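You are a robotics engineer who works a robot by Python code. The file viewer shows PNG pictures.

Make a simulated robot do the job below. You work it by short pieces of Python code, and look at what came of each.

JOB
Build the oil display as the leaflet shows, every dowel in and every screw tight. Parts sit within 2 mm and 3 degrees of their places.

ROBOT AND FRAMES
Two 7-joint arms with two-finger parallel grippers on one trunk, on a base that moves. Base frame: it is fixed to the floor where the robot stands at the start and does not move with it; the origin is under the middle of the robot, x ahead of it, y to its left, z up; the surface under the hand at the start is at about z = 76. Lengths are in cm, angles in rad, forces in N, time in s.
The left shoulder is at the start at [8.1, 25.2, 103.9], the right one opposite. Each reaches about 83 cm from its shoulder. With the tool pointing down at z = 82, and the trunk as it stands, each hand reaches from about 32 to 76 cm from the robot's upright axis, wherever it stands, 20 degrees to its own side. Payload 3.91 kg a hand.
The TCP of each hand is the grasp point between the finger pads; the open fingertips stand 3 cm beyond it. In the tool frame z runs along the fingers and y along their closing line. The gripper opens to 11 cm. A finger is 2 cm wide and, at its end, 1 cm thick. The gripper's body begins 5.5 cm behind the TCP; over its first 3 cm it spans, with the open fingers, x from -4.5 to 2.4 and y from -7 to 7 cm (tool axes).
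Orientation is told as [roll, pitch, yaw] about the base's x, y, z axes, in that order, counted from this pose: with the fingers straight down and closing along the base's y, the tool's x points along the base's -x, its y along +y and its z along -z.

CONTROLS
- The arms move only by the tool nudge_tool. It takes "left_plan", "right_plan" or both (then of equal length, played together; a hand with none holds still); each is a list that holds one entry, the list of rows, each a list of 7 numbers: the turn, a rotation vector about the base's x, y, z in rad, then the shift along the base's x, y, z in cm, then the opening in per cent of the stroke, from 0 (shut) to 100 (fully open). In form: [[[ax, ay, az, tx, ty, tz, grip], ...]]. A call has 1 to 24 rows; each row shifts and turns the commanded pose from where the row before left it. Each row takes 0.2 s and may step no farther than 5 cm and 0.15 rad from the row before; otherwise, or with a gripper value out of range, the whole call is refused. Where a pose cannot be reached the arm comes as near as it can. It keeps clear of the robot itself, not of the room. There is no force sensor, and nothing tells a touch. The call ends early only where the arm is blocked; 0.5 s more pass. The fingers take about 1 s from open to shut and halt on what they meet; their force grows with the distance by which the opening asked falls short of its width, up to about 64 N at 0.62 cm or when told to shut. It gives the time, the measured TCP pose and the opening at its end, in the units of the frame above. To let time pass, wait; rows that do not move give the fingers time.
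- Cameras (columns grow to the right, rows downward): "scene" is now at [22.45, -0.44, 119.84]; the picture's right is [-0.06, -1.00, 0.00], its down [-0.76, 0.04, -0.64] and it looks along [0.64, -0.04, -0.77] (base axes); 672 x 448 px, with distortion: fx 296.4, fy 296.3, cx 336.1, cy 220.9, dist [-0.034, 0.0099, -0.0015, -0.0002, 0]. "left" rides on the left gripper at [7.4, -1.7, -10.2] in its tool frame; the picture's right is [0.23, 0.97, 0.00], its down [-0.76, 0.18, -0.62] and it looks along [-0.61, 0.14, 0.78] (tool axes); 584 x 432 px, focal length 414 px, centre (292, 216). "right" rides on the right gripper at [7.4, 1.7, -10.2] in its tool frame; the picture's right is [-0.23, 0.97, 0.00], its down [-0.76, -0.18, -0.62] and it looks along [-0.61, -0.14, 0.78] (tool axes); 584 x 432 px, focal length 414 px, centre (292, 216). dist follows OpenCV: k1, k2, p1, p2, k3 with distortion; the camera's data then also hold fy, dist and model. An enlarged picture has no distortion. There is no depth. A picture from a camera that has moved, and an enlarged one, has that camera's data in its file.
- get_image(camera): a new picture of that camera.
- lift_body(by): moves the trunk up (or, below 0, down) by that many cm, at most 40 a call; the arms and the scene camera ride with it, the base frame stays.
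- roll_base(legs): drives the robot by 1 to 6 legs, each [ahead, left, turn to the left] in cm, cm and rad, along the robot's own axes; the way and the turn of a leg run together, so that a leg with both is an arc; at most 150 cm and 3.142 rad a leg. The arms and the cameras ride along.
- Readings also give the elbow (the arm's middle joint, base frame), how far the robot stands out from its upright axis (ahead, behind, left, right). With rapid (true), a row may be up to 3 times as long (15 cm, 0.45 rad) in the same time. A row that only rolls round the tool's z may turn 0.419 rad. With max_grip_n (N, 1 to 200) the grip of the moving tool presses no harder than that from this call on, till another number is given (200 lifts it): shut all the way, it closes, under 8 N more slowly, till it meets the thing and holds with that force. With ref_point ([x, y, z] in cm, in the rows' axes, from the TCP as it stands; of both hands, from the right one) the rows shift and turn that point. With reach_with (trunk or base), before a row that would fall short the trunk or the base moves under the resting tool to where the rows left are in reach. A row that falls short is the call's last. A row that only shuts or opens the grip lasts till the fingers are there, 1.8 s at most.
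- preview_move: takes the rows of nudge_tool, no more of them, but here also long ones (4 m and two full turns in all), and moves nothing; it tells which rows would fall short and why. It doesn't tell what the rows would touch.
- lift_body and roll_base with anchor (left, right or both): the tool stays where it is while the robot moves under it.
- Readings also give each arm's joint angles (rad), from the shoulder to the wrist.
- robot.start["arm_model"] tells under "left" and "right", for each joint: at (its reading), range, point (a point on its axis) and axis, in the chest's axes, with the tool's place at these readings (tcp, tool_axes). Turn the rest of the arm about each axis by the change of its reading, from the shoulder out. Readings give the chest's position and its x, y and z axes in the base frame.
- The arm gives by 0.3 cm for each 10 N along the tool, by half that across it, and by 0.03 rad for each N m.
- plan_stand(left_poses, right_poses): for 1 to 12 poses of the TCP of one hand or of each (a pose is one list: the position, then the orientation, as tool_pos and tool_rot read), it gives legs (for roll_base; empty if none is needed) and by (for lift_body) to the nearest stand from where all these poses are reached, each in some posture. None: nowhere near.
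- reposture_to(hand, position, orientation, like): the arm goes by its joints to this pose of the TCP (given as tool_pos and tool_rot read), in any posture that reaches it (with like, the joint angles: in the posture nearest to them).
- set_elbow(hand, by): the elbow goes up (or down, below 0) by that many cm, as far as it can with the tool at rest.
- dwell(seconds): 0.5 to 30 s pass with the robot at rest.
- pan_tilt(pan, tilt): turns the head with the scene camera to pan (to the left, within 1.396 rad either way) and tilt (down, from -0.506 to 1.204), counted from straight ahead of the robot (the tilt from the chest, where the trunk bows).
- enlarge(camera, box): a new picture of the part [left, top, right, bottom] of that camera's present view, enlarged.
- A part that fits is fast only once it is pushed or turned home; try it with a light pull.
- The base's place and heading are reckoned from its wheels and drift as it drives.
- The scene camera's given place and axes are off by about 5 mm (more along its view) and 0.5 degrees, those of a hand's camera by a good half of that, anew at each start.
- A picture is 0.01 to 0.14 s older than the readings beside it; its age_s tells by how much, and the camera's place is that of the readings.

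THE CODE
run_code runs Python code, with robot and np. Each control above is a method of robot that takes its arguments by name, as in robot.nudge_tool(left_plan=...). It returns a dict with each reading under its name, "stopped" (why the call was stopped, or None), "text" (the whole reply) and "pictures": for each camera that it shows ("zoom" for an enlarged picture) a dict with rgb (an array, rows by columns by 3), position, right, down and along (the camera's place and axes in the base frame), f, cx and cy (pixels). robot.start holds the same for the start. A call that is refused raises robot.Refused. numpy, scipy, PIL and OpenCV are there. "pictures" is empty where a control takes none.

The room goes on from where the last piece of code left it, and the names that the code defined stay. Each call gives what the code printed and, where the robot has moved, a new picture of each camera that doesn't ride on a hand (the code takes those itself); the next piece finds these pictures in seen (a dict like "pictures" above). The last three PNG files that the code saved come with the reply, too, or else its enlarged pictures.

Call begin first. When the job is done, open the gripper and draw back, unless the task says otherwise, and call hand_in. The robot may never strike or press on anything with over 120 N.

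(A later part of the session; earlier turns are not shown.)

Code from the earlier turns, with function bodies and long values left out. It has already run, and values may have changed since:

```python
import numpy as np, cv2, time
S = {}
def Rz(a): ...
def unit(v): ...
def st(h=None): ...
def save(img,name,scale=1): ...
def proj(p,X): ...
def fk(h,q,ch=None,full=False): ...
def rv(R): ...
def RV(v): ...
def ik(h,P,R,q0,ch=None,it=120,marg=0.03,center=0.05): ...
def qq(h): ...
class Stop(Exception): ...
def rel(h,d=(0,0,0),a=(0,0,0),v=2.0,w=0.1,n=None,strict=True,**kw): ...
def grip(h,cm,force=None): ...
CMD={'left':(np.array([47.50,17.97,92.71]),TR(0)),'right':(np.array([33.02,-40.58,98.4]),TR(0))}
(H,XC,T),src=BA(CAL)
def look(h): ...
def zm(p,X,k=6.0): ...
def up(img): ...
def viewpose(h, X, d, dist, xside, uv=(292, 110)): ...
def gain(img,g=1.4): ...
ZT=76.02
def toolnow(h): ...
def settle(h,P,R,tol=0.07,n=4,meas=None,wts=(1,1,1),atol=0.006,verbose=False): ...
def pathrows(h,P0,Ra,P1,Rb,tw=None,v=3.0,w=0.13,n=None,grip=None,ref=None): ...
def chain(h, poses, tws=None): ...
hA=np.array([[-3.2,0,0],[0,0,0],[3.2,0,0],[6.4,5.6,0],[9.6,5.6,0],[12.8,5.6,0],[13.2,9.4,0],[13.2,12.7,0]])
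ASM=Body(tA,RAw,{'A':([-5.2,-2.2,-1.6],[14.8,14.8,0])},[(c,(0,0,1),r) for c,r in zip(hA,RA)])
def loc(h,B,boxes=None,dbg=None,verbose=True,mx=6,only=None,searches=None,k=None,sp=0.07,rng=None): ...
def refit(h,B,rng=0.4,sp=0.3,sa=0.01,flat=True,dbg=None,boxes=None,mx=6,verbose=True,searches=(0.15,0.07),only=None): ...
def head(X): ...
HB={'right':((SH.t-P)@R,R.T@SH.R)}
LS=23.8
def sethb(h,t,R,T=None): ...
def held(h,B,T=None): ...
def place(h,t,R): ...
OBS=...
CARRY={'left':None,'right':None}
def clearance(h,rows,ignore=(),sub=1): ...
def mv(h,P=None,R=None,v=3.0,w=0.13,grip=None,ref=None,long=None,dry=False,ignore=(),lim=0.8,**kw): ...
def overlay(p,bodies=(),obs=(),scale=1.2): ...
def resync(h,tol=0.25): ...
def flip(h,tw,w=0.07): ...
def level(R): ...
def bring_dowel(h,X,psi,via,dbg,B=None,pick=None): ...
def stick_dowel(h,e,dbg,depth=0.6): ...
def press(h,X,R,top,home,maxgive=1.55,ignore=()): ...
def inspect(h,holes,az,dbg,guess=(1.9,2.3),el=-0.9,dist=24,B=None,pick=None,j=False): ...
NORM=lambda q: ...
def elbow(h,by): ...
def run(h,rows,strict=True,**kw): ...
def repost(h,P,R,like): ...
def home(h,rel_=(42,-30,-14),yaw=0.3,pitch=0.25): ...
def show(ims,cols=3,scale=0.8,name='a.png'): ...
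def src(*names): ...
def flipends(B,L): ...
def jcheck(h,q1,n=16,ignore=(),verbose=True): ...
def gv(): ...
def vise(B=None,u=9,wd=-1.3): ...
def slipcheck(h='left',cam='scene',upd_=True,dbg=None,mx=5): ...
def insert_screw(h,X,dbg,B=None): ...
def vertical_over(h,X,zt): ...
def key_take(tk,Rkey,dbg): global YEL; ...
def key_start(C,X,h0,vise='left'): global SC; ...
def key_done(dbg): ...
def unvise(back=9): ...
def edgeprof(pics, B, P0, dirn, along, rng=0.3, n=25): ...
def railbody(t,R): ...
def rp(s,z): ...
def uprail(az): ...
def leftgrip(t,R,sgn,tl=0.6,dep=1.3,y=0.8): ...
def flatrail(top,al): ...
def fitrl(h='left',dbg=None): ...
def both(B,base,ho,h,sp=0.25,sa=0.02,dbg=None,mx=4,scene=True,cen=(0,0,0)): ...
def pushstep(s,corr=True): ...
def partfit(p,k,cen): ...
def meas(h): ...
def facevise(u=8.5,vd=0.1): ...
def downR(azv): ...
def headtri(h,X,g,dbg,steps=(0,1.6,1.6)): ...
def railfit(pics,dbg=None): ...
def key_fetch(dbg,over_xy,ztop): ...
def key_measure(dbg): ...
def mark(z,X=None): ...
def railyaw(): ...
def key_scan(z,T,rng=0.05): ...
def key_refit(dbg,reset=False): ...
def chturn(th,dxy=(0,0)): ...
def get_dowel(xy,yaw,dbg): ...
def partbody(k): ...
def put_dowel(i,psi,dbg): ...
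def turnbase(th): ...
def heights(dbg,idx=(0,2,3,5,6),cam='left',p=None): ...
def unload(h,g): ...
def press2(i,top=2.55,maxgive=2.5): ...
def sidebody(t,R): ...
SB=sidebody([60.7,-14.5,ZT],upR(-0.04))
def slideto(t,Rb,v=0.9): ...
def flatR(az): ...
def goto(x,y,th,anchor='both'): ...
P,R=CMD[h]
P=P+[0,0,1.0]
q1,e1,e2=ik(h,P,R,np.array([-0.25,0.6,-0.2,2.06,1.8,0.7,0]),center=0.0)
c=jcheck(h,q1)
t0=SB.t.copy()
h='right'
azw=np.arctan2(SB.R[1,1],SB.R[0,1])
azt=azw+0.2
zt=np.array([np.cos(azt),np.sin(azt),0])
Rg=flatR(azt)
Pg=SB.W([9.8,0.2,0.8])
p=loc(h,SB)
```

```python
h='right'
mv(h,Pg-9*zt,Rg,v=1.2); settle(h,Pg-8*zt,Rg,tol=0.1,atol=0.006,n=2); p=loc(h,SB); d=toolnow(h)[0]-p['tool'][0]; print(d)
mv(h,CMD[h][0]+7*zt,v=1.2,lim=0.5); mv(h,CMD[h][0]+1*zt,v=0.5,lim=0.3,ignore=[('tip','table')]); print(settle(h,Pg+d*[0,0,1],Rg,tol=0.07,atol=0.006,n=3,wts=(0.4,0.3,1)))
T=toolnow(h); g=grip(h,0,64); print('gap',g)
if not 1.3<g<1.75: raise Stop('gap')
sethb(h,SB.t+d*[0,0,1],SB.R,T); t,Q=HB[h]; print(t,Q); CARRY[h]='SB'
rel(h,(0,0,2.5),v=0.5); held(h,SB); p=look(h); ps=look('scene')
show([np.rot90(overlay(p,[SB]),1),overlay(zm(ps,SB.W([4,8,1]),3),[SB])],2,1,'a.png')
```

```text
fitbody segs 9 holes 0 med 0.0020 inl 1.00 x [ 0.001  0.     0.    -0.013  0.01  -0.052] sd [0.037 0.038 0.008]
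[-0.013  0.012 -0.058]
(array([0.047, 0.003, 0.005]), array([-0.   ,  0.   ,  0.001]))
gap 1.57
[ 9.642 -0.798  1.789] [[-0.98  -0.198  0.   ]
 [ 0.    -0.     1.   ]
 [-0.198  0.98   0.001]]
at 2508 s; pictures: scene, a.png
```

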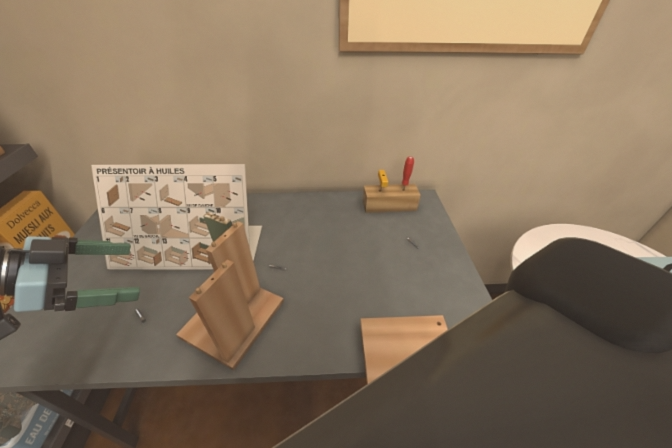

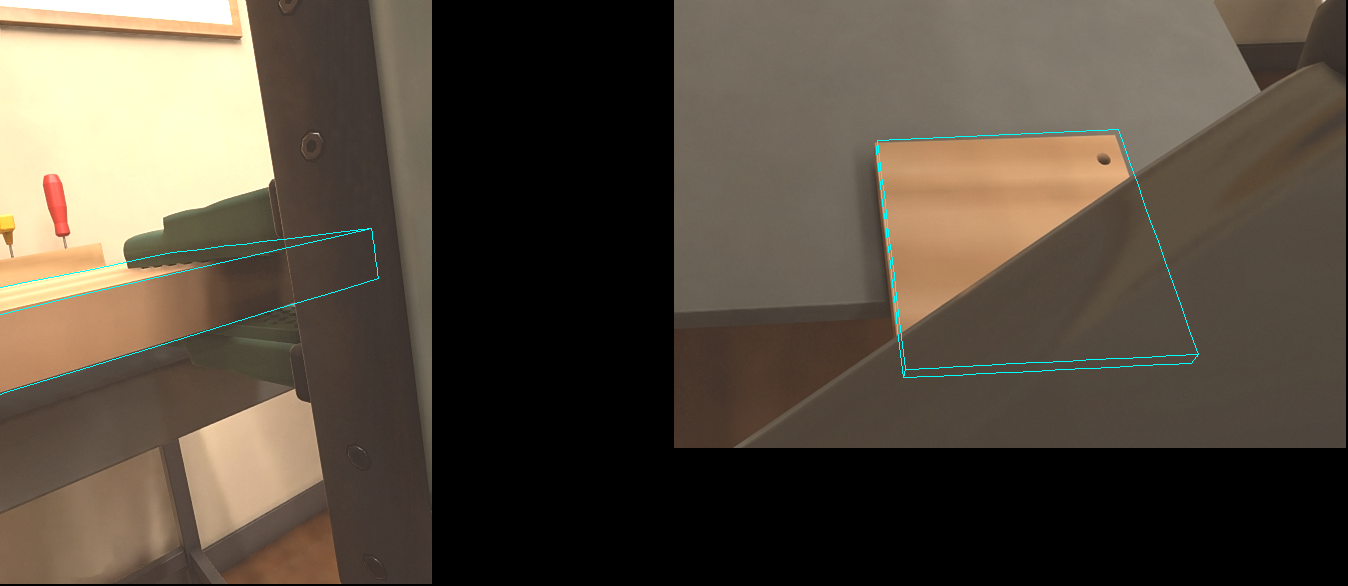

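```python
h='right'; R=CMD[h][1]
mv(h,CMD[h][0]+[0,0,9],R,v=1.5); mv(h,[48,-27,92],R,v=2,lim=2); mv(h,[55,-24,106],R,v=2,lim=2); resync(h); st(h)
if abs(S['right_elbow'][2]-106)>1.5: elbow(h,106-S['right_elbow'][2])
# left camera: a view of the whole assembly for its pose
v=ASM.R[:,0]; w=ASM.R[:,1]; X=ASM.W([5,5,12])
Pv,Rv=viewpose('left',X,v-0.3*w+[0,0,-0.55],42,[0,0,-1],uv=(292,130)); mv('left',Pv,Rv); resync('left')
t0=ASM.t.copy(); p=refit('left',ASM,rng=1.0,sp=0.8,sa=0.03,mx=8,searches=(0.3,0.15,0.07)); ASM.R=level(ASM.R); ASM.t[2]=ZT+1.6; print(ASM.t,np.arctan2(ASM.R[1,0],ASM.R[0,0]))
show([up(overlay(p,[ASM]))],1,1,'a.png')
```

```text
resync right [ 0.337  0.118 -0.136] [ 0.    -0.001 -0.003]
right [55.37, -23.93, 105.83] [1.57, 0.0, -1.43] gap 1.57 q [-0.077, 0.833, -0.089, 2.292, 2.501, 0.895, -0.243] elb [19.01, -51.67, 102.33]
elbow [21.33, -53.47, 105.57] [-0.042  0.981 -0.209  2.281  2.463  0.99  -0.08 ] None
fitbody segs 46 holes 1 med 0.0123 inl 0.82 x [ 0.003 -0.     0.022  0.421 -0.55  -0.058] sd [0.006 0.007 0.005]
[44.3   12.625 77.62 ] -0.5563406737865692
at 2516 s; pictures: scene, a.png
```

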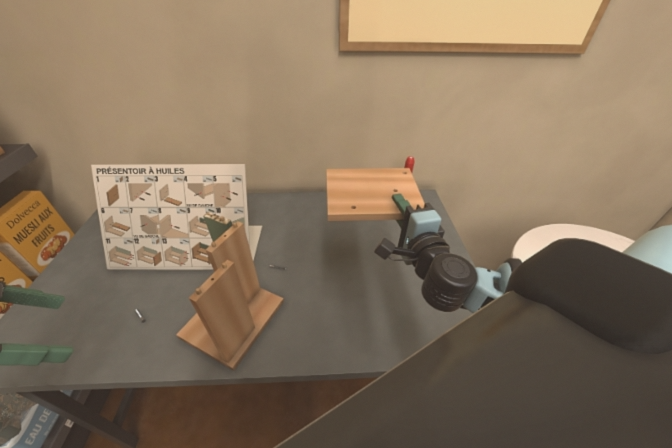

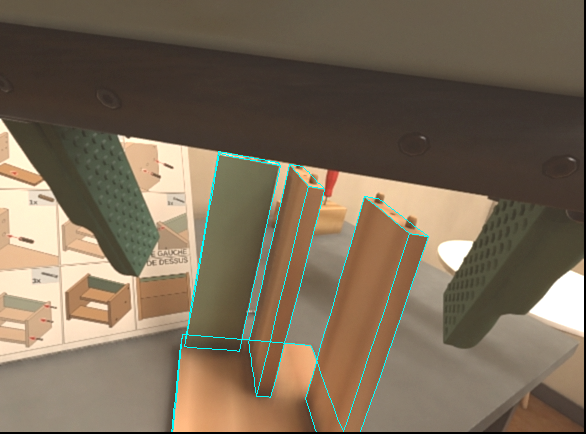

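```python
h='right'
Pm,Rm=place(h,ASM.W([0,0,LS+3.2]),ASM.R); print(Pm)
W1=(np.array([56,-12,106.]),RV([0,0,-0.35])@Rm)
print(chain(h,[W1,(Pm,Rm)])[:300]); rows=pathrows(h,*CMD[h],*W1); print(clearance(h,rows))
mv(h,*W1,v=2,w=0.07,lim=1.5); resync(h); st(h)
print(mv(h,Pm,Rm,dry=True,lim=1.0))
```

```text
[ 52.708   7.577 105.415]
every row is in reach
([(3.1, np.str_('load'), 'ASM', 5), (7.2, np.str_('load'), 'ownarm', 0), (14.1, np.str_('load'), 'leaflet', 2), (18.7, np.str_('tip'), 'ASM', 5), (20.7, np.str_('finger'), 'ASM', 5), (22.8, np.str_('body'), 'table', 1), (23.5, np.str_('camera'), 'ASM', 5), (23.7, np.str_('forearm'), 'table', 0), (23.9, np.str_('wrist'), 'table', 1), (24.8, np.str_('body'), 'ASM', 5), (25.0, np.str_('load'), 'yellow', 0), (25.9, np.str_('load'), 'red', 0), (26.1, np.str_('elbow'), 'table', 5), (26.3, np.str_('tip'), 'leaflet', 5), (27.0, np.str_('finger'), 'table', 0), (27.9, np.str_('tip'), 'table', 0), (28.2, np.str_('wrist'), 'ASM', 5), (28.6, np.str_('finger'), 'leaflet', 5), (29.1, np.str_('camera'), 'table', 1), (29.1, np.str_('load'), 'table', 1), (29.6, np.str_('elbow'), 'round', 5), (29.8, np.str_('load'), 'holder', 1), (31.1, np.str_('forearm'), 'round', 5), (31.7, np.str_('load'), 'otherarm', 5), (32.7, np.str_('load'), 'wall', 2), (33.3, np.str_('load'), 'trunk', 5), (33.9, np.str_('body'), 'leaflet', 5), (34.0, np.str_('upper'), 'table', 5), (35.5, np.str_('tip'), 'yellow', 0), (37.1, np.str_('forearm'), 'ASM', 5), (37.3, np.str_('finger'), 'yellow', 0), (37.6, np.str_('body'), 'yellow', 5), (37.7, np.str_('tip'), 'red', 0), (38.7, np.str_('tip'), 'holder', 0), (38.8, np.str_('wrist'), 'round', 2), (39.2, np.str_('wrist'), 'leaflet', 5), (39.3, np.str_('body'), 'round', 0), (39.3, np.str_('camera'), 'leaflet', 5), (39.6, np.str_('finger'),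 'red', 0), (39.6, np.str_('upper'), 'round', 5), (39.9, np.str_('body'), 'holder', 5), (40.5, np.str_('finger'), 'holder', 0), (40.9, np.str_('body'), 'red', 5), (42.2, np.str_('wrist'), 'yellow', 5), (42.5, np.str_('camera'), 'otherarm', 5), (44.1, np.str_('wrist'), 'red', 5), (44.3, np.str_('load'), 'round', 0), (45.1, np.str_('tip'), 'wall', 0), (45.3, np.str_('wrist'), 'holder', 5), (45.4, np.str_('tip'), 'otherarm', 5), (45.5, np.str_('finger'), 'round', 0), (46.1, np.str_('finger'), 'otherarm', 5), (46.6, np.str_('forearm'), 'yellow', 5), (47.1, np.str_('tip'), 'round', 0), (47.3, np.str_('finger'), 'wall', 5), (47.4, np.str_('forearm'), 'red', 5), (47.5, np.str_('body'), 'otherarm', 5), (48.5, np.str_('body'), 'wall', 5), (49.0, np.str_('camera'), 'round', 0), (49.1, np.str_('wrist'), 'otherarm', 5), (49.5, np.str_('camera'), 'yellow', 5), (49.6, np.str_('forearm'), 'leaflet', 5), (49.8, np.str_('forearm'), 'holder', 5), (51.8, np.str_('camera'), 'red', 5), (52.1, np.str_('camera'), 'holder', 5), (52.5, np.str_('wrist'), 'wall', 5), (54.9, np.str_('upper'), 'ASM', 5), (55.5, np.str_('forearm'), 'otherarm', 5), (56.7, np.str_('elbow'), 'stool', 0), (57.4, np.str_('forearm'), 'wall', 5), (58.4, np.str_('forearm'), 'stool', 0), (59.0, np.str_('camera'), 'wall', 0), (59.0, np.str_('elbow'), 'ASM', 5), (60.6, np.str_('elbow'), 'red', 5), (61.9, np.str_('elbow'), 'holder', 5), (62.3, np.str_('elbow'), 'yellow', 5), (62.8, np.str_('upper'), 'stool', 0), (63.0, np.str_('wrist'), 'stool', 0), (66.9, np.str_('upper'), 'red', 5), (67.2, np.str_('body'), 'stool', 0), (67.5, np.str_('upper'), 'otherarm', 5), (67.7, np.str_('upper'), 'yellow', 5), (68.9, np.str_('elbow'), 'wall', 5), (69.4, np.str_('upper'), 'holder', 5), (71.3, np.str_('upper'), 'leaflet', 5), (71.6, np.str_('camera'),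 'stool', 0), (72.4, np.str_('elbow'), 'leaflet', 5), (74.2, np.str_('elbow'), 'otherarm', 5), (74.5, np.str_('finger'), 'stool', 0), (75.4, np.str_('upper'), 'wall', 5), (76.7, np.str_('load'), 'stool', 0), (78.8, np.str_('tip'), 'stool', 0), (82.6, np.str_('load'), 'store', 5), (99.0, np.str_('body'), 'ownarm', 0), (99.0, np.str_('body'), 'trunk', 0), (99.0, np.str_('camera'), 'ownarm', 0), (99.0, np.str_('camera'), 'trunk', 0), (99.0, np.str_('elbow'), 'ownarm', 0), (99.0, np.str_('elbow'), 'trunk', 0), (99.0, np.str_('finger'), 'ownarm', 0), (99.0, np.str_('finger'), 'trunk', 0), (99.0, np.str_('forearm'), 'ownarm', 0), (99.0, np.str_('forearm'), 'trunk', 0), (99.0, np.str_('tip'), 'ownarm', 0), (99.0, np.str_('tip'), 'trunk', 0), (99.0, np.str_('upper'), 'ownarm', 0), (99.0, np.str_('upper'), 'trunk', 0), (99.0, np.str_('wrist'), 'ownarm', 0), (99.0, np.str_('wrist'), 'trunk', 0), (100.7, np.str_('tip'), 'store', 5), (102.6, np.str_('finger'), 'store', 5), (104.2, np.str_('camera'), 'store', 5), (106.7, np.str_('body'), 'store', 5), (109.9, np.str_('wrist'), 'store', 5), (118.1, np.str_('forearm'), 'store', 5), (129.5, np.str_('upper'), 'store', 5), (137.3, np.str_('elbow'), 'store', 5)], array([ 0.246,  1.056, -0.397,  2.067,  2.529,  0.203,  0.018]))
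right [55.99, -12.01, 105.91] [1.573, -0.008, -0.708] gap 1.57 q [0.248, 1.056, -0.401, 2.063, 2.491, 0.204, 0.049] elb [26.42, -52.1, 108.04]
clear [(2.4, 'load', 'ASM', 5), (2.8, 'tip', 'ASM', 6), (4.4, 'finger', 'ASM', 6), (6.7, 'body', 'ASM', 6), (7.2, 'load', 'ownarm', 0)] q [ 0.899  0.766 -1.049  1.815  2.673  0.118 -0.118]
True
at 2519 s; pictures: scene
```

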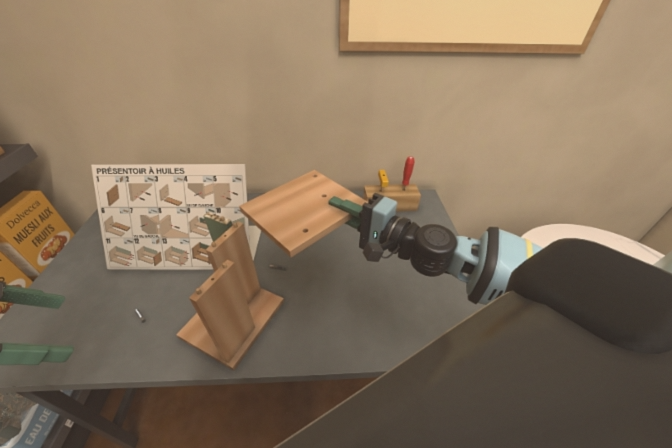

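```python
h='right'
mv(h,Pm+[0,0,0.8],Rm,v=2,w=0.07,lim=1.0); resync(h); st(h)
P,R=CMD[h]; q=qq(h)
for s in (-0.6,-0.3,0.3,0.6):
    for q5,q6 in ((q[4],q[5]),(1.8,-0.5)):
        qn,e1,e2=ik(h,P,R,np.r_[q[0]-s,q[1]-s*0.4,q[2]+s,q[3],q5,q6,q[4]+q[6]-q5],center=0.0); print(s,qn.round(2),fk(h,qn,full=True)[2][3].round(0))
```

```text
resync right [ 0.109 -0.192  0.206] [-0.002 -0.006  0.003]
right [52.85, 7.3, 106.47] [1.573, -0.006, -0.353] gap 1.57 q [0.986, 0.803, -1.133, 1.836, 2.506, 0.15, 0.103] elb [37.42, -40.24, 108.57]
-0.6 [ 1.06  0.83 -1.23  1.84  2.29  0.19  0.36] [ 38. -40. 110.]
-0.6 [ 1.5   0.84 -1.81  1.84  2.    0.46  0.9 ] [ 42. -39. 118.]
-0.3 [ 1.01  0.81 -1.17  1.84  2.42  0.16  0.21] [ 38. -40. 109.]
-0.3 [ 1.29  0.85 -1.54  1.84  2.05  0.33  0.74] [ 40. -40. 114.]
0.3 [ 0.97  0.8  -1.11  1.84  2.57  0.14  0.03] [ 37. -40. 108.]
0.3 [ 0.65  0.59 -0.63  1.84  1.04 -0.27  1.3 ] [ 32. -37. 100.]
0.6 [ 0.96  0.8  -1.09  1.84  2.63  0.14 -0.03] [ 37. -40. 108.]
0.6 [ 0.62  0.55 -0.57  1.84  1.09 -0.32  1.22] [ 31. -36.  99.]
at 2521 s; pictures: scene
```

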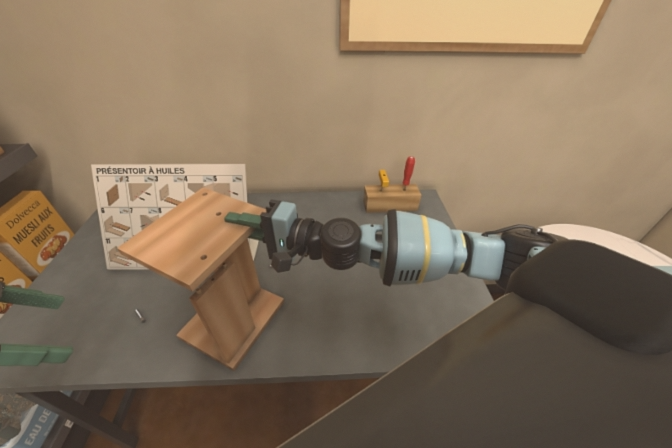

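```python
h='right'; elbow(h,8); 
v=ASM.R[:,0]; w=ASM.R[:,1]; X=ASM.W([4.8,5.5,LS])
Pv,Rv=viewpose('left',X,v-0.3*w+[0,0,0.10],31,[0,0,-1],uv=(292,150)); print(mv('left',Pv,Rv,dry=True)); mv('left',Pv,Rv); resync('left'); st('left')
head(ASM.W([5,5,15]))
po,ps=both(SB,ASM,'left',h,sp=0.3,sa=0.012,mx=6,cen=(4.8,6,0))
show([up(overlay(po,[SB,ASM])),overlay(zm(ps,ASM.W([5,5,16]),2.6),[SB,ASM])],2,1,'a.png')
```

```text
elbow [41.12, -39.15, 116.49] [ 1.403  0.848 -1.691  1.833  2.009  0.403  0.845] None
clear [(8.0, 'tip', 'ASM', 4), (10.3, 'finger', 'ASM', 4), (15.5, 'body', 'ASM', 4), (20.7, 'tip', 'otherarm', 4), (20.8, 'camera', 'table', 4)] q [ 0.792  0.51  -0.471  1.491  1.706 -1.232 -1.032]
True
left [39.69, 28.42, 100.99] [-0.13, -1.163, -0.842] gap 10.99 q [0.794, 0.503, -0.468, 1.489, 1.696, -1.237, -1.026] elb [-0.11, 39.0, 102.07]
fitbody segs 12 holes 6 med 0.0070 inl 0.95 x [-0.004 -0.001 -0.005  0.109  0.03  -0.   ] sd [0.003 0.002 0.002]
  base fits 0.74 0.80 at [ 0.156  0.011 27.991] [-0.004 -0.002 -0.002]
at 2526 s; pictures: scene, a.png
```

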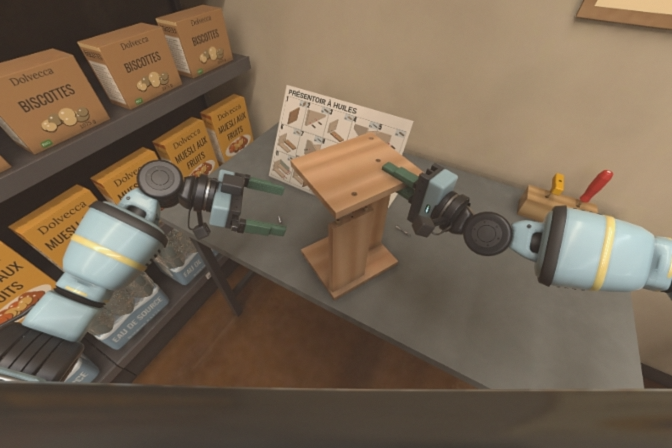

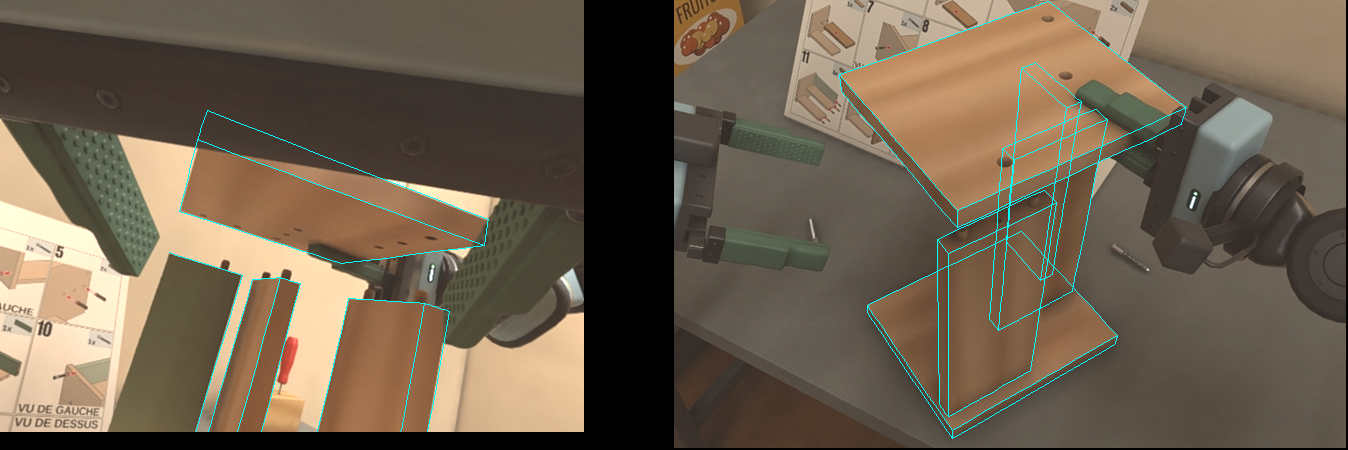

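```python
import time
print(src('both','bodyservo','fitbody','track'))
```

```text
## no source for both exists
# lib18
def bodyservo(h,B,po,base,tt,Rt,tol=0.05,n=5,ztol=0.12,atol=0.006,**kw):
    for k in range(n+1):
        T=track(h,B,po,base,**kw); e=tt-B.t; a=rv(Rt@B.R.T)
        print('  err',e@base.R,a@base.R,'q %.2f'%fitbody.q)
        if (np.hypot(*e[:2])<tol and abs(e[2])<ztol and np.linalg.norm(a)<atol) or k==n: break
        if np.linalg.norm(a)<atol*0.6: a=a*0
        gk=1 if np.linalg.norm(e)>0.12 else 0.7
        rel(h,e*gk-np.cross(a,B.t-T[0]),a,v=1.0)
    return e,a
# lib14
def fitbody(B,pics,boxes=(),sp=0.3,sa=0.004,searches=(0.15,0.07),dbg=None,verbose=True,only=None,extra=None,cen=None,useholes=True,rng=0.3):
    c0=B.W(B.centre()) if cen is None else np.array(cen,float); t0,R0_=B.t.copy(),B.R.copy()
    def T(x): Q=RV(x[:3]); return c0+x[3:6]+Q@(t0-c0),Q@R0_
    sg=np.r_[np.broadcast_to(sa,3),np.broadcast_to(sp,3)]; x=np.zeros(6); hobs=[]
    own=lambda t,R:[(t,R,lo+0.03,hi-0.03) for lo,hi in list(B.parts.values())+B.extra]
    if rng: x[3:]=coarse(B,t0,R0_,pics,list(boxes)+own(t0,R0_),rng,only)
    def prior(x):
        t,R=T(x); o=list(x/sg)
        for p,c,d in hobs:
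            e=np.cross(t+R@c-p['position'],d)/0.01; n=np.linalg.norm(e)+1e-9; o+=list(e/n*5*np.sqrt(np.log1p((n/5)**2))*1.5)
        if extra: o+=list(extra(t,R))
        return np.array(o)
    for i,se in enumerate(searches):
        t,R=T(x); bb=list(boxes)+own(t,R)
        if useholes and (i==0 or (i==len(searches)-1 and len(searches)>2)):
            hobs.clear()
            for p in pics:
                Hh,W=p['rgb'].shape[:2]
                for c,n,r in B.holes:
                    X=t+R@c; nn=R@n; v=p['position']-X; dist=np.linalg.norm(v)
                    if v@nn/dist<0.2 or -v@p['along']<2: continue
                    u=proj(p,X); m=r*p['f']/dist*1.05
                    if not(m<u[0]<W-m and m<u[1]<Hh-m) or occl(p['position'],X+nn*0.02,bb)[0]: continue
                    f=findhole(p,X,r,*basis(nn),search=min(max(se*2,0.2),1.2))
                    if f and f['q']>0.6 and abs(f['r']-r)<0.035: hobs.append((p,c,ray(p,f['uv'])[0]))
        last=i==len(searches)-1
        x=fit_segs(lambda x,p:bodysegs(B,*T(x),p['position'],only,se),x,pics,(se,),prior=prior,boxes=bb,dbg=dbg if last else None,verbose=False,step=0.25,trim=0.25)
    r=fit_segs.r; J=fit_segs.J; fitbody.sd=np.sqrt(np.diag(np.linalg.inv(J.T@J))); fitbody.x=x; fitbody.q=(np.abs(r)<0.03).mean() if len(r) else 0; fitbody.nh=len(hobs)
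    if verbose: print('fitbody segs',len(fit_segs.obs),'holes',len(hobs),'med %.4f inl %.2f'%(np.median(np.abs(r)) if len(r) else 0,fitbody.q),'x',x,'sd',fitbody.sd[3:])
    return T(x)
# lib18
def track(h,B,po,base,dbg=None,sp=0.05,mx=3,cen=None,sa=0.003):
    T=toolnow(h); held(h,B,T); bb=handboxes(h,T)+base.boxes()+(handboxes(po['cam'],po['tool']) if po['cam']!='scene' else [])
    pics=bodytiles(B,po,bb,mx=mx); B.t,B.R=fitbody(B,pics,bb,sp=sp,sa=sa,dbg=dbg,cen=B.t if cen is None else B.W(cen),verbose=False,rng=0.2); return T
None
at 2526 s; pictures: none, as the robot has not moved
```

```python
import inspect
src('mv','rel','grip','look','show','save','toolnow','held','seat','rock','unload','overlay')
```

```text
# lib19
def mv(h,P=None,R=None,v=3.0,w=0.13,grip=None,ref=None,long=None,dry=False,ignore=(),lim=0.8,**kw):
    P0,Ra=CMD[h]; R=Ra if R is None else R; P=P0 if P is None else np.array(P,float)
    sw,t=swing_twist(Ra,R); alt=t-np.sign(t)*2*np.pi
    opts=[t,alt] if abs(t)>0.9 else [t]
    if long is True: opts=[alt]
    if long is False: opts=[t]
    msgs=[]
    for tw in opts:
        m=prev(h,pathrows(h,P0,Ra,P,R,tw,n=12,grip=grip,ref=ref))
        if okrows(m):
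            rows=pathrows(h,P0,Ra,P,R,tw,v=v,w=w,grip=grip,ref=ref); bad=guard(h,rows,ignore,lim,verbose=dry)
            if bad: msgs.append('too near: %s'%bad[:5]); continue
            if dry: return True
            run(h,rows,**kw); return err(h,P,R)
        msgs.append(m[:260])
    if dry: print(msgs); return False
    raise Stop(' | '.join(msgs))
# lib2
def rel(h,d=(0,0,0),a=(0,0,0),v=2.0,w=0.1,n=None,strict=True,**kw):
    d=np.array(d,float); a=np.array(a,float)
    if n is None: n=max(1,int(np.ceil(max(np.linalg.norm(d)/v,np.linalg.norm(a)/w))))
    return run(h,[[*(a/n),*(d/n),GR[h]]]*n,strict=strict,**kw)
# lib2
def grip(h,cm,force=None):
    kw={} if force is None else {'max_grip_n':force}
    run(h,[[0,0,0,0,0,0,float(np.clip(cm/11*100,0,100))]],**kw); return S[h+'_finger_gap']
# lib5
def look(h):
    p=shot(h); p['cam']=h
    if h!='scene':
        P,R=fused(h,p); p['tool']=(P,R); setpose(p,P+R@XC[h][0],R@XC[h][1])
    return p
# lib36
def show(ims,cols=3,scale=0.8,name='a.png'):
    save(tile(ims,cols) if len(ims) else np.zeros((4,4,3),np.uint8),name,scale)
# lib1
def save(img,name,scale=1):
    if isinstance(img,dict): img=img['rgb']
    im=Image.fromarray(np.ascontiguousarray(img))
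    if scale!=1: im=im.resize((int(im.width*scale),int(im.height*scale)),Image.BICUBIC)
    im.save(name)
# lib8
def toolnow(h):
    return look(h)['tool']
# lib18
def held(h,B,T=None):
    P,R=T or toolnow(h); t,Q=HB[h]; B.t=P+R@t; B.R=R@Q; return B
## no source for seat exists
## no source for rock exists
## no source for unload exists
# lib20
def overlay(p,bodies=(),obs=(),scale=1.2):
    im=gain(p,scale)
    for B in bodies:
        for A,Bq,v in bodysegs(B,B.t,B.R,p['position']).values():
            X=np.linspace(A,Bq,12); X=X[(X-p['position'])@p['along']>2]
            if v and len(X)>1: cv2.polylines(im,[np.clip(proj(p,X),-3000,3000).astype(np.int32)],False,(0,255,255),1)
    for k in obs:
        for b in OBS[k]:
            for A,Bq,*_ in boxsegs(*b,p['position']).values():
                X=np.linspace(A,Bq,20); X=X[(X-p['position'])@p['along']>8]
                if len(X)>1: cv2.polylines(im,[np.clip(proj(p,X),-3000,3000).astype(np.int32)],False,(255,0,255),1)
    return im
at 2526 s; pictures: none, as the robot has not moved
```

```python
st()
pl=look('left'); pr=look('right'); ps=look('scene')
held('right',SB,pr['tool'])
print('SB in ASM',(SB.t-ASM.t)@ASM.R, rv(SB.R@ASM.R.T)@ASM.R)
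print(SB.parts, len(SB.holes), ASM.parts.keys(), len(ASM.extra), len(ASM.holes)); print(hA)
save(np.hstack([overlay(pl,[SB,ASM]),gain(pr,1.2)]),'a.png',1.3); save(overlay(ps,[SB,ASM]),'b.png',1.5)
```

```text
left [39.72, 28.41, 100.97] [-0.132, -1.163, -0.842] gap 10.99 q [0.794, 0.501, -0.468, 1.489, 1.696, -1.237, -1.026] elb [-0.11, 39.0, 102.07]
right [52.78, 7.45, 106.44] [1.571, 0.0, -0.355] gap 1.57 q [1.403, 0.848, -1.689, 1.833, 2.011, 0.403, 0.843] elb [41.12, -39.15, 116.49]
SB in ASM [ 0.156  0.011 27.991] [-0.004 -0.002 -0.002]
{'B': (array([-5.2, -2.2,  0. ]), array([14.8, 14.8,  1.6]))} 8 dict_keys(['A', 'S1', 'S2', 'R']) 5 3
[[-3.2  0.   0. ]
 [ 0.   0.   0. ]
 [ 3.2  0.   0. ]
 [ 6.4  5.6  0. ]
 [ 9.6  5.6  0. ]
 [12.8  5.6  0. ]
 [13.2  9.4  0. ]
 [13.2 12.7  0. ]]
at 2526 s; pictures: a.png, b.png
```

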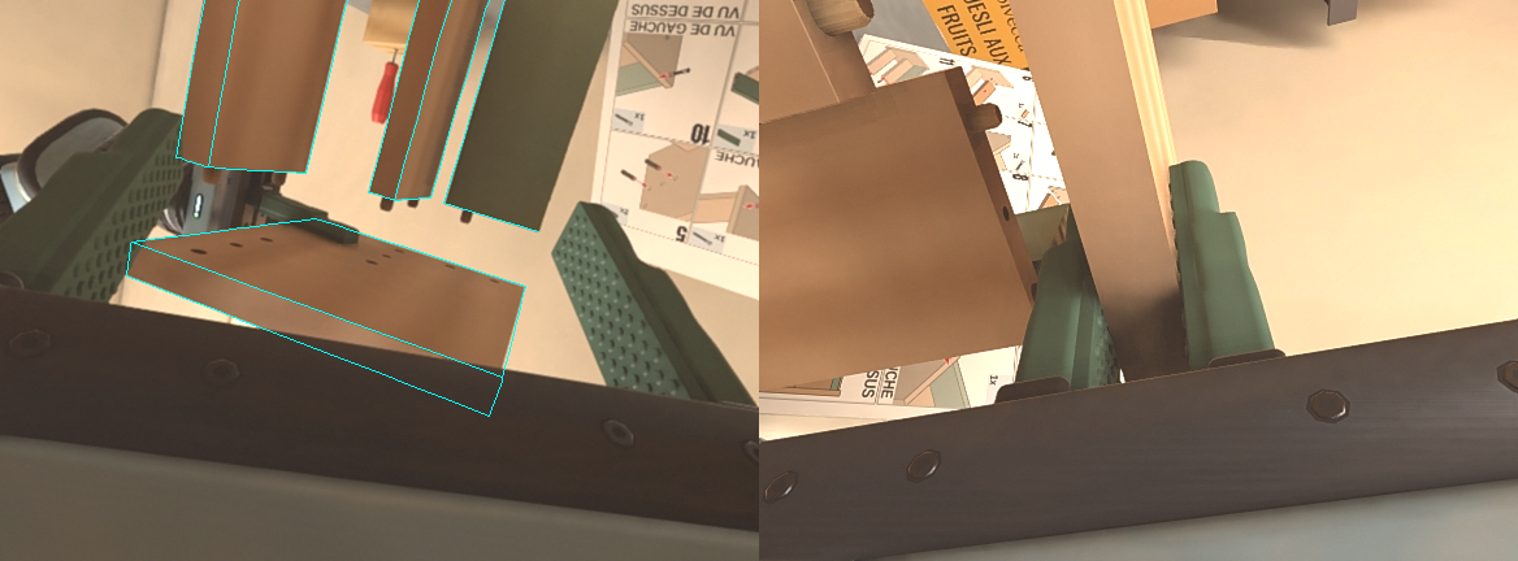

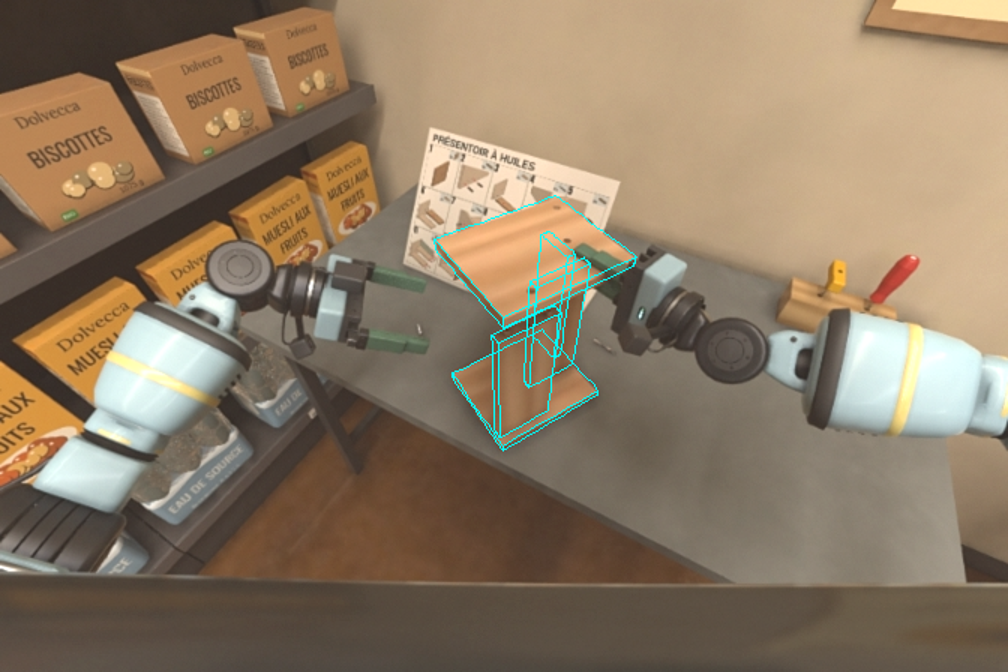

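```python
h='right'
e=ASM.W([0,0,25.7])-SB.t
rel(h,e,v=1.0)
dbg=[]
r=both(SB,ASM,'left','right',dbg=dbg,mx=6,cen=(4.8,6,0))
print(r if not isinstance(r,dict) else 'dict')
print('SB in ASM',(SB.t-ASM.t)@ASM.R, rv(SB.R@ASM.R.T)@ASM.R)
pl=look('left'); pr=look('right')
z1=zm(pl,ASM.W([6,5,24.6]),2.0); z2=zm(pr,ASM.W([5,3,24.6]),2.0)
save(np.hstack([overlay(z1,[SB,ASM]),overlay(z2,[SB,ASM])]),'a.png',1.3)
```

```text
y([[[ 94,  86,  76],
        [ 94,  86,  76],
        [ 94,  87,  76],
        ...,
        [123, 135, 132],
        [124, 136, 133],
        [126, 136, 134]],

       [[ 94,  86,  76],
        [ 94,  86,  76],
        [ 94,  87,  77],
        ...,
        [121, 132, 130],
        [122, 133, 130],
        [125, 134, 132]],

       [[ 92,  85,  74],
        [ 93,  86,  75],
        [ 92,  85,  74],
        ...,
        [120, 130, 128],
        [121, 131, 128],
        [123, 131, 128]],

       ...,

       [[ 73,  53,  38],
        [ 72,  51,  36],
        [ 71,  50,  36],
        ...,
        [ 76,  68,  57],
        [ 76,  67,  57],
        [ 76,  67,  58]],

       [[ 72,  52,  37],
        [ 71,  51,  36],
        [ 72,  51,  36],
        ...,
        [ 75,  67,  56],
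        [ 75,  67,  57],
        [ 76,  67,  57]],

       [[ 71,  51,  37],
        [ 72,  51,  36],
        [ 72,  51,  36],
        ...,
        [ 76,  69,  57],
        [ 76,  68,  58],
        [ 76,  67,  58]]], shape=(448, 672, 3), dtype=uint8), 'cam': 'scene', '_b1.4': array([[[ 93.636,  86.177,  75.821],
        [ 93.586,  86.25 ,  75.823],
        [ 93.424,  86.414,  75.806],
        ...,
        [121.418, 131.444, 129.194],
        [122.174, 132.413, 129.951],
        [122.504, 132.759, 130.218]],

       [[ 93.548,  86.222,  75.806],
        [ 93.496,  86.276,  75.804],
        [ 93.339,  86.397,  75.783],
        ...,
        [120.824, 130.634, 128.37 ],
        [121.645, 131.632, 129.172],
        [121.994, 131.991, 129.45 ]],

       [[ 93.425,  86.409,  75.9  ],
        [ 93.369,  86.413,  75.88 ],
        [ 93.214,  86.414,  75.827],
        ...,
        [119.258, 128.515, 126.212],
        [120.224, 129.584, 127.143],
        [120.619, 129.973, 127.459]],

       ...,

       [[ 72.125,  51.266,  36.729],
        [ 72.134,  51.172,  36.745],
        [ 72.204,  51.009,  36.839],
        ...,
        [ 75.486,  67.41 ,  56.831],
        [ 75.618,  67.247,  56.886],
        [ 75.674,  67.182,  56.916]],

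       [[ 71.88 ,  51.218,  36.534],
        [ 71.922,  51.138,  36.551],
        [ 72.078,  51.011,  36.681],
        ...,
        [ 75.332,  67.511,  56.724],
        [ 75.542,  67.347,  56.935],
        [ 75.626,  67.276,  57.035]],

       [[ 71.8  ,  51.205,  36.469],
        [ 71.863,  51.14 ,  36.491],
        [ 72.07 ,  51.046,  36.645],
        ...,
        [ 75.269,  67.569,  56.681],
        [ 75.511,  67.404,  56.953],
        [ 75.605,  67.329,  57.079]]], shape=(448, 672, 3), dtype=float32), '_b1.3': array([[[ 93.68 ,  86.144,  75.831],
        [ 93.633,  86.233,  75.84 ],
        [ 93.472,  86.427,  75.826],
        ...,
        [121.599, 131.743, 129.491],
        [122.383, 132.725, 130.243],
        [122.752, 133.078, 130.518]],

       [[ 93.567,  86.183,  75.79 ],
        [ 93.518,  86.25 ,  75.794],
        [ 93.359,  86.394,  75.778],
        ...,
        [120.974, 130.88 , 128.619],
        [121.831, 131.897, 129.415],
        [122.221, 132.264, 129.697]],

       [[ 93.412,  86.385,  75.864],
        [ 93.353,  86.392,  75.844],
        [ 93.193,  86.397,  75.793],
        ...,
        [119.362, 128.67 , 126.386],
        [120.379, 129.771, 127.314],
        [120.815, 130.175, 127.626]],

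       ...,

       [[ 72.108,  51.291,  36.715],
        [ 72.106,  51.17 ,  36.719],
        [ 72.152,  50.96 ,  36.796],
        ...,
        [ 75.483,  67.393,  56.822],
        [ 75.627,  67.221,  56.892],
        [ 75.692,  67.152,  56.932]],

       [[ 71.846,  51.241,  36.517],
        [ 71.884,  51.141,  36.515],
        [ 72.041,  50.985,  36.633],
        ...,
        [ 75.323,  67.519,  56.703],
        [ 75.555,  67.341,  56.958],
        [ 75.647,  67.26 ,  57.078]],

       [[ 71.761,  51.224,  36.452],
        [ 71.828,  51.147,  36.457],
        [ 72.056,  51.041,  36.606],
        ...,
        [ 75.258,  67.592,  56.654],
        [ 75.524,  67.41 ,  56.983],
        [ 75.627,  67.323,  57.133]]], shape=(448, 672, 3), dtype=float32)}, {'position': array([  8.333,  -0.899, 142.835]), 'right': array([ 0.435, -0.9  ,  0.011]), 'down': array([-0.667, -0.331, -0.668]), 'along': array([ 0.605,  0.283, -0.744]), 'f': 1168.5, 'cx': 332.2, 'cy': -85.3, 'age_s': 0.055, 'rgb': array([[[96, 88, 77],
        [95, 87, 77],
        [97, 89, 79],
        ...,
        [64, 57, 50],
        [64, 57, 51],
        [64, 57, 51]],

       [[97, 88, 77],
        [96, 88, 77],
        [97, 90, 79],
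        ...,
        [64, 56, 50],
        [64, 57, 51],
        [65, 57, 51]],

       [[97, 89, 77],
        [97, 89, 78],
        [97, 91, 79],
        ...,
        [64, 56, 50],
        [64, 56, 50],
        [65, 57, 51]],

       ...,

       [[97, 66, 42],
        [97, 67, 43],
        [96, 65, 42],
        ...,
        [71, 63, 55],
        [71, 63, 54],
        [72, 63, 54]],

       [[96, 66, 42],
        [96, 65, 42],
        [96, 65, 42],
        ...,
        [72, 64, 56],
        [72, 64, 55],
        [72, 64, 55]],

       [[96, 66, 42],
        [96, 66, 43],
        [96, 66, 43],
        ...,
        [71, 62, 54],
        [71, 63, 54],
        [72, 64, 54]]], shape=(448, 672, 3), dtype=uint8), 'cam': 'scene', '_b1.4': array([[[96.439, 88.549, 77.65 ],
        [96.468, 88.673, 77.814],
        [96.52 , 88.889, 78.132],
        ...,
        [64.099, 56.388, 50.254],
        [64.148, 56.6  , 50.46 ],
        [64.187, 56.697, 50.565]],

       [[96.523, 88.711, 77.725],
        [96.531, 88.827, 77.876],
        [96.542, 89.027, 78.174],
        ...,
        [64.069, 56.35 , 50.174],
        [64.148, 56.578, 50.374],
        [64.196, 56.681, 50.476]],

       [[96.676, 89.044, 77.882],
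        [96.645, 89.15 , 78.009],
        [96.59 , 89.337, 78.273],
        ...,
        [64.005, 56.317, 49.995],
        [64.149, 56.589, 50.175],
        [64.214, 56.708, 50.27 ]],

       ...,

       [[96.443, 65.968, 42.562],
        [96.38 , 65.91 , 42.552],
        [96.219, 65.752, 42.529],
        ...,
        [71.595, 63.364, 55.053],
        [71.992, 63.851, 55.253],
        [72.162, 64.037, 55.324]],

       [[96.282, 65.832, 42.421],
        [96.229, 65.77 , 42.432],
        [96.082, 65.609, 42.449],
        ...,
        [71.278, 63.003, 54.739],
        [71.575, 63.395, 54.789],
        [71.697, 63.542, 54.79 ]],

       [[96.193, 65.763, 42.376],
        [96.143, 65.701, 42.394],
        [96.001, 65.545, 42.424],
        ...,
        [71.213, 62.933, 54.673],
        [71.492, 63.311, 54.69 ],
        [71.604, 63.454, 54.676]]], shape=(448, 672, 3), dtype=float32), '_b1.3': array([[[96.398, 88.453, 77.573],
        [96.442, 88.61 , 77.771],
        [96.521, 88.87 , 78.141],
        ...,
        [64.095, 56.395, 50.262],
        [64.15 , 56.628, 50.502],
        [64.199, 56.736, 50.626]],

       [[96.51 , 88.644, 77.661],
        [96.522, 88.789, 77.843],
        [96.542, 89.024, 78.183],
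        ...,
        [64.062, 56.343, 50.172],
        [64.152, 56.592, 50.406],
        [64.211, 56.707, 50.528]],

       [[96.702, 89.027, 77.852],
        [96.659, 89.154, 77.998],
        [96.582, 89.359, 78.285],
        ...,
        [64.002, 56.298, 49.973],
        [64.161, 56.593, 50.185],
        [64.236, 56.725, 50.297]],

       ...,

       [[96.483, 66.   , 42.554],
        [96.415, 65.936, 42.544],
        [96.243, 65.765, 42.518],
        ...,
        [71.512, 63.286, 54.985],
        [71.917, 63.77 , 55.158],
        [72.092, 63.951, 55.211]],

       [[96.285, 65.839, 42.403],
        [96.231, 65.771, 42.419],
        [96.081, 65.603, 42.442],
        ...,
        [71.249, 62.982, 54.727],
        [71.562, 63.388, 54.753],
        [71.689, 63.535, 54.737]],

       [[96.176, 65.759, 42.357],
        [96.127, 65.693, 42.382],
        [95.982, 65.532, 42.421],
        ...,
        [71.202, 62.931, 54.674],
        [71.5  , 63.331, 54.673],
        [71.619, 63.48 , 54.645]]], shape=(448, 672, 3), dtype=float32)}]})
SB in ASM [ 0.171 -0.08  25.626] [-0.003  0.    -0.002]
at 2527 s; pictures: scene, a.png
```

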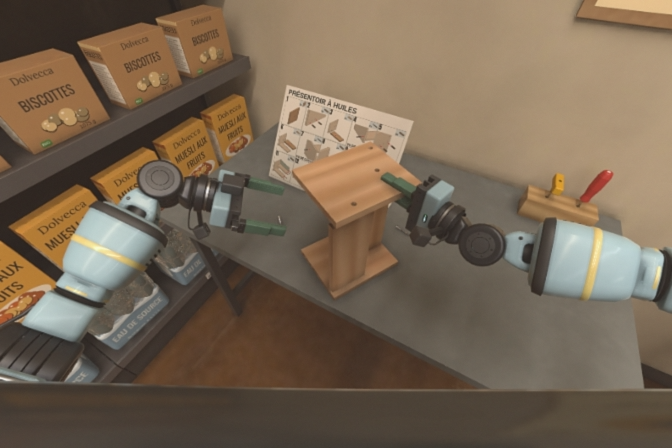

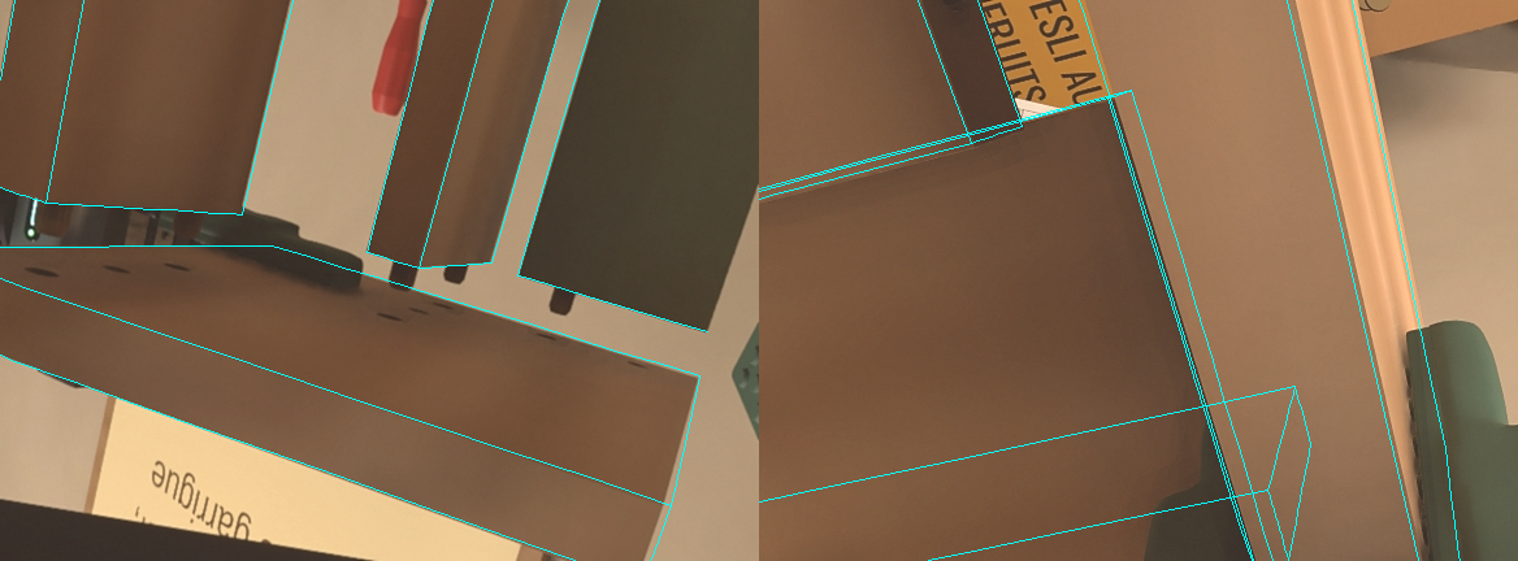

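```python
print('cam in ASM',(pl['position']-ASM.t)@ASM.R)
def pairview(p,i,k=6,half=1.3,res=0.008,gm=2.2):
    X=ASM.W(hA[i]+[0,0,25.0]); z=zm(p,X,k)
    d=X-p['position']; n=ASM.R[:,2]; ex=unit(np.cross(d,n))
    xs=np.arange(-half,half,res); ys=np.arange(half*1.1,-half*1.1,-res)
    G=X+xs[None,:,None]*ex+ys[:,None,None]*n
    uv=proj(z,G.reshape(-1,3)).reshape(len(ys),len(xs),2).astype(np.float32)
    im=cv2.remap(z['rgb'],uv[...,0],uv[...,1],cv2.INTER_CUBIC)
    im=np.clip(im*gm,0,255).astype(np.uint8)
    def px(Y):
        o=p['position']; nn=np.cross(ex,n); t=((X-o)@nn)/((Y-o)@nn); Q=o+t*(Y-o)-X
        return (int(round((Q@ex+half)/res)),int(round((half*1.1-Q@n)/res)))
    for sx in (-0.4,0.4):
        cv2.drawMarker(im,px(ASM.W(hA[i]+[0,0,24.3])+sx*ex),(0,255,255),cv2.MARKER_CROSS,8,1)
        cv2.drawMarker(im,px(SB.W(hA[i])+sx*ex),(255,0,255),cv2.MARKER_CROSS,8,1)
    cv2.putText(im,'%d ex(%.2f,%.2f)'%(i,*(ex@ASM.R)[:2]),(3,14),0,0.5,(255,255,255),1)
    return im
show([pairview(pl,i) for i in (0,2,3,5,6)],cols=3,scale=1.3)
```

```text
cam in ASM [-24.539  14.256  20.901]
at 2527 s; pictures: a.png
```

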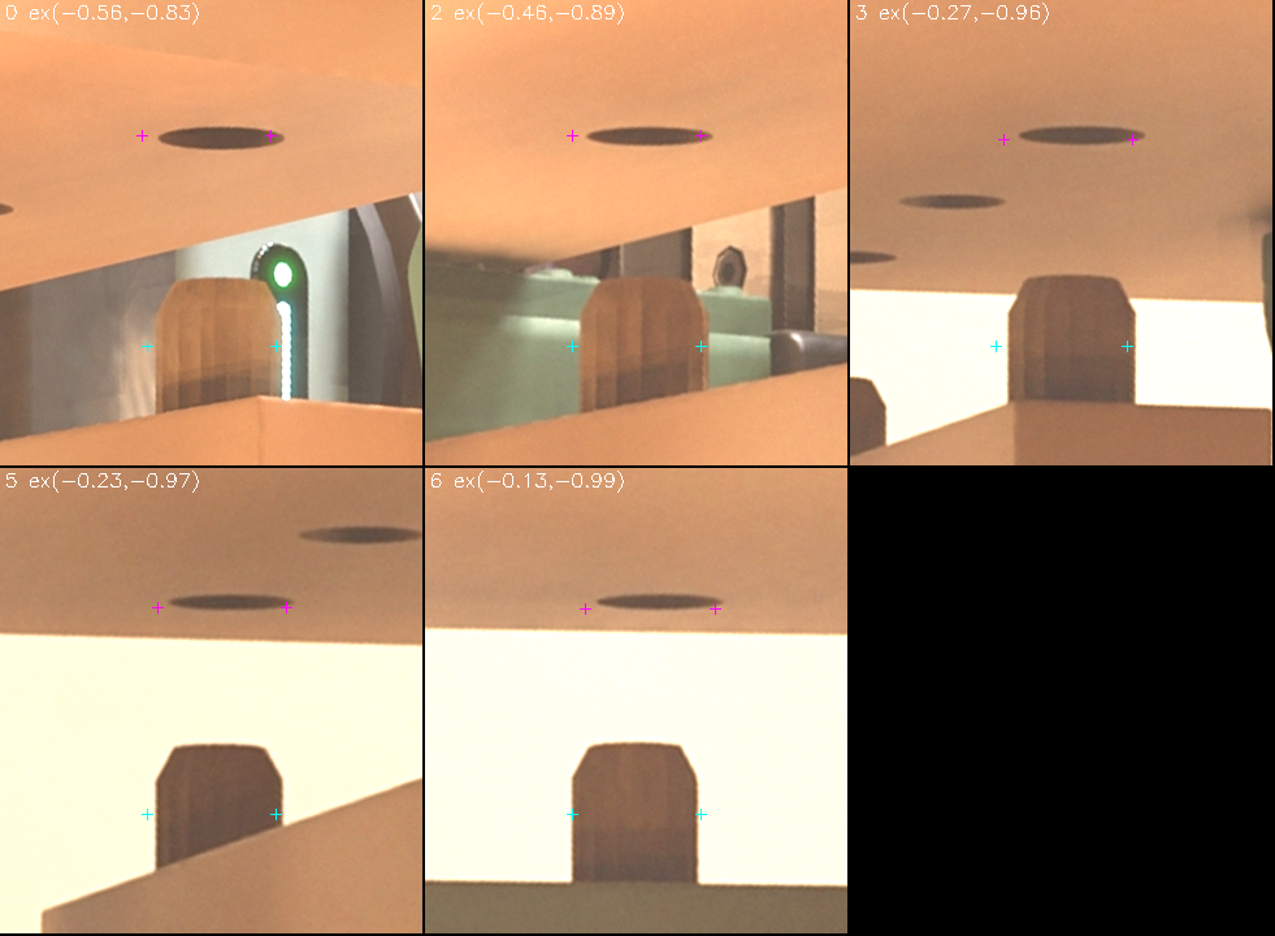

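```python
PL0,RL0=CMD['left'][0].copy(),CMD['left'][1].copy()
def orbit(ang,cen=(4,6,24),back=0.0):
    C=ASM.W(cen); Q=Rz(ang); P=C+Q@(PL0-C); R=Q@RL0; d=P-C; d[2]=0
    return P+unit(d)*back,R
for a,b in ((-0.7,2),(-0.55,2),(0.5,0),(0.65,0)):
    P,R=orbit(a,back=b); cam=P+R@XC['left'][0]
    print(a,P,(cam-ASM.t)@ASM.R); print(mv('left',P,R,dry=True))
print(list(OBS.keys()))
```

```text
-0.7 [ 50.621  34.732 100.97 ] [-13.682  32.61   20.844]
['left hand would fall short: row 7, 8, 9, 10, 11, 12 (row 7: the arm is stretched; short by 0.5 cm and 0.017 rad; no clear posture reaches the last pose from here; it does with the base 10.0 cm ahead and 0.0 to the left and the trunk moved by -15.0; with reach_']
False
-0.55 [ 47.766  34.481 100.97 ] [-17.46   29.669  20.844]
['left hand would fall short: row 9, 10, 11, 12 (row 9: the arm is stretched; short by 0.5 cm and 0.017 rad; the last pose is in reach with the trunk moved by -10.0 cm; with reach_with the robot looks for a place from which the rows are in reach)']
False
0.5 [ 34.826  21.609 100.97 ] [-25.248  -0.444  20.844]
clear [(4.0, 'tip', 'SB', 0), (4.9, 'tip', 'ASM', 3), (5.4, 'finger', 'SB', 0), (7.2, 'finger', 'ASM', 3), (9.5, 'body', 'SB', 0)] q [ 0.448  0.562 -0.496  2.117  0.909 -0.848 -0.163]
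True
0.65 [ 34.109  19.145 100.97 ] [-23.957  -4.743  20.844]
clear [(3.9, 'tip', 'SB', 0), (4.4, 'tip', 'ASM', 3), (5.2, 'finger', 'SB', 0), (6.6, 'finger', 'ASM', 4), (9.3, 'body', 'SB', 0)] q [ 0.356  0.443 -0.503  2.223  0.557 -0.928  0.05 ]
True
['table', 'wall', 'leaflet', 'holder', 'red', 'store', 'stool', 'round', 'yellow']
at 2527 s; pictures: scene
```

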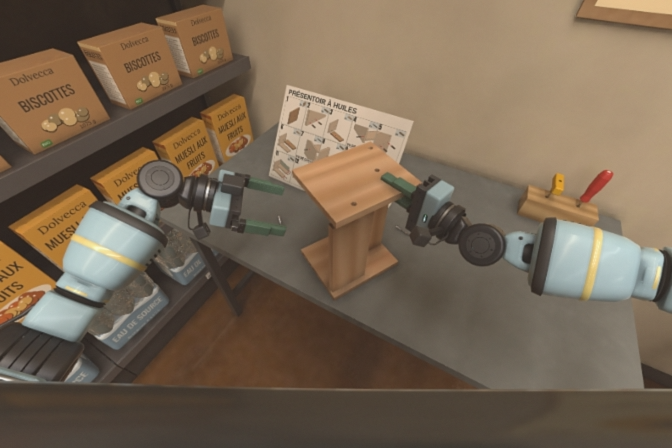

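```python
P,R=orbit(0.65,back=0.5); mv('left',P,R)
pl2=look('left'); print('cam in ASM',(pl2['position']-ASM.t)@ASM.R)
show([pairview(pl2,i) for i in (0,2,3,5,6)],cols=3,scale=1.3); save(overlay(pl2,[SB,ASM]),'b.png',1.3)
```

```text
cam in ASM [-24.499  -4.988  20.868]
at 2528 s; pictures: scene, a.png, b.png
```

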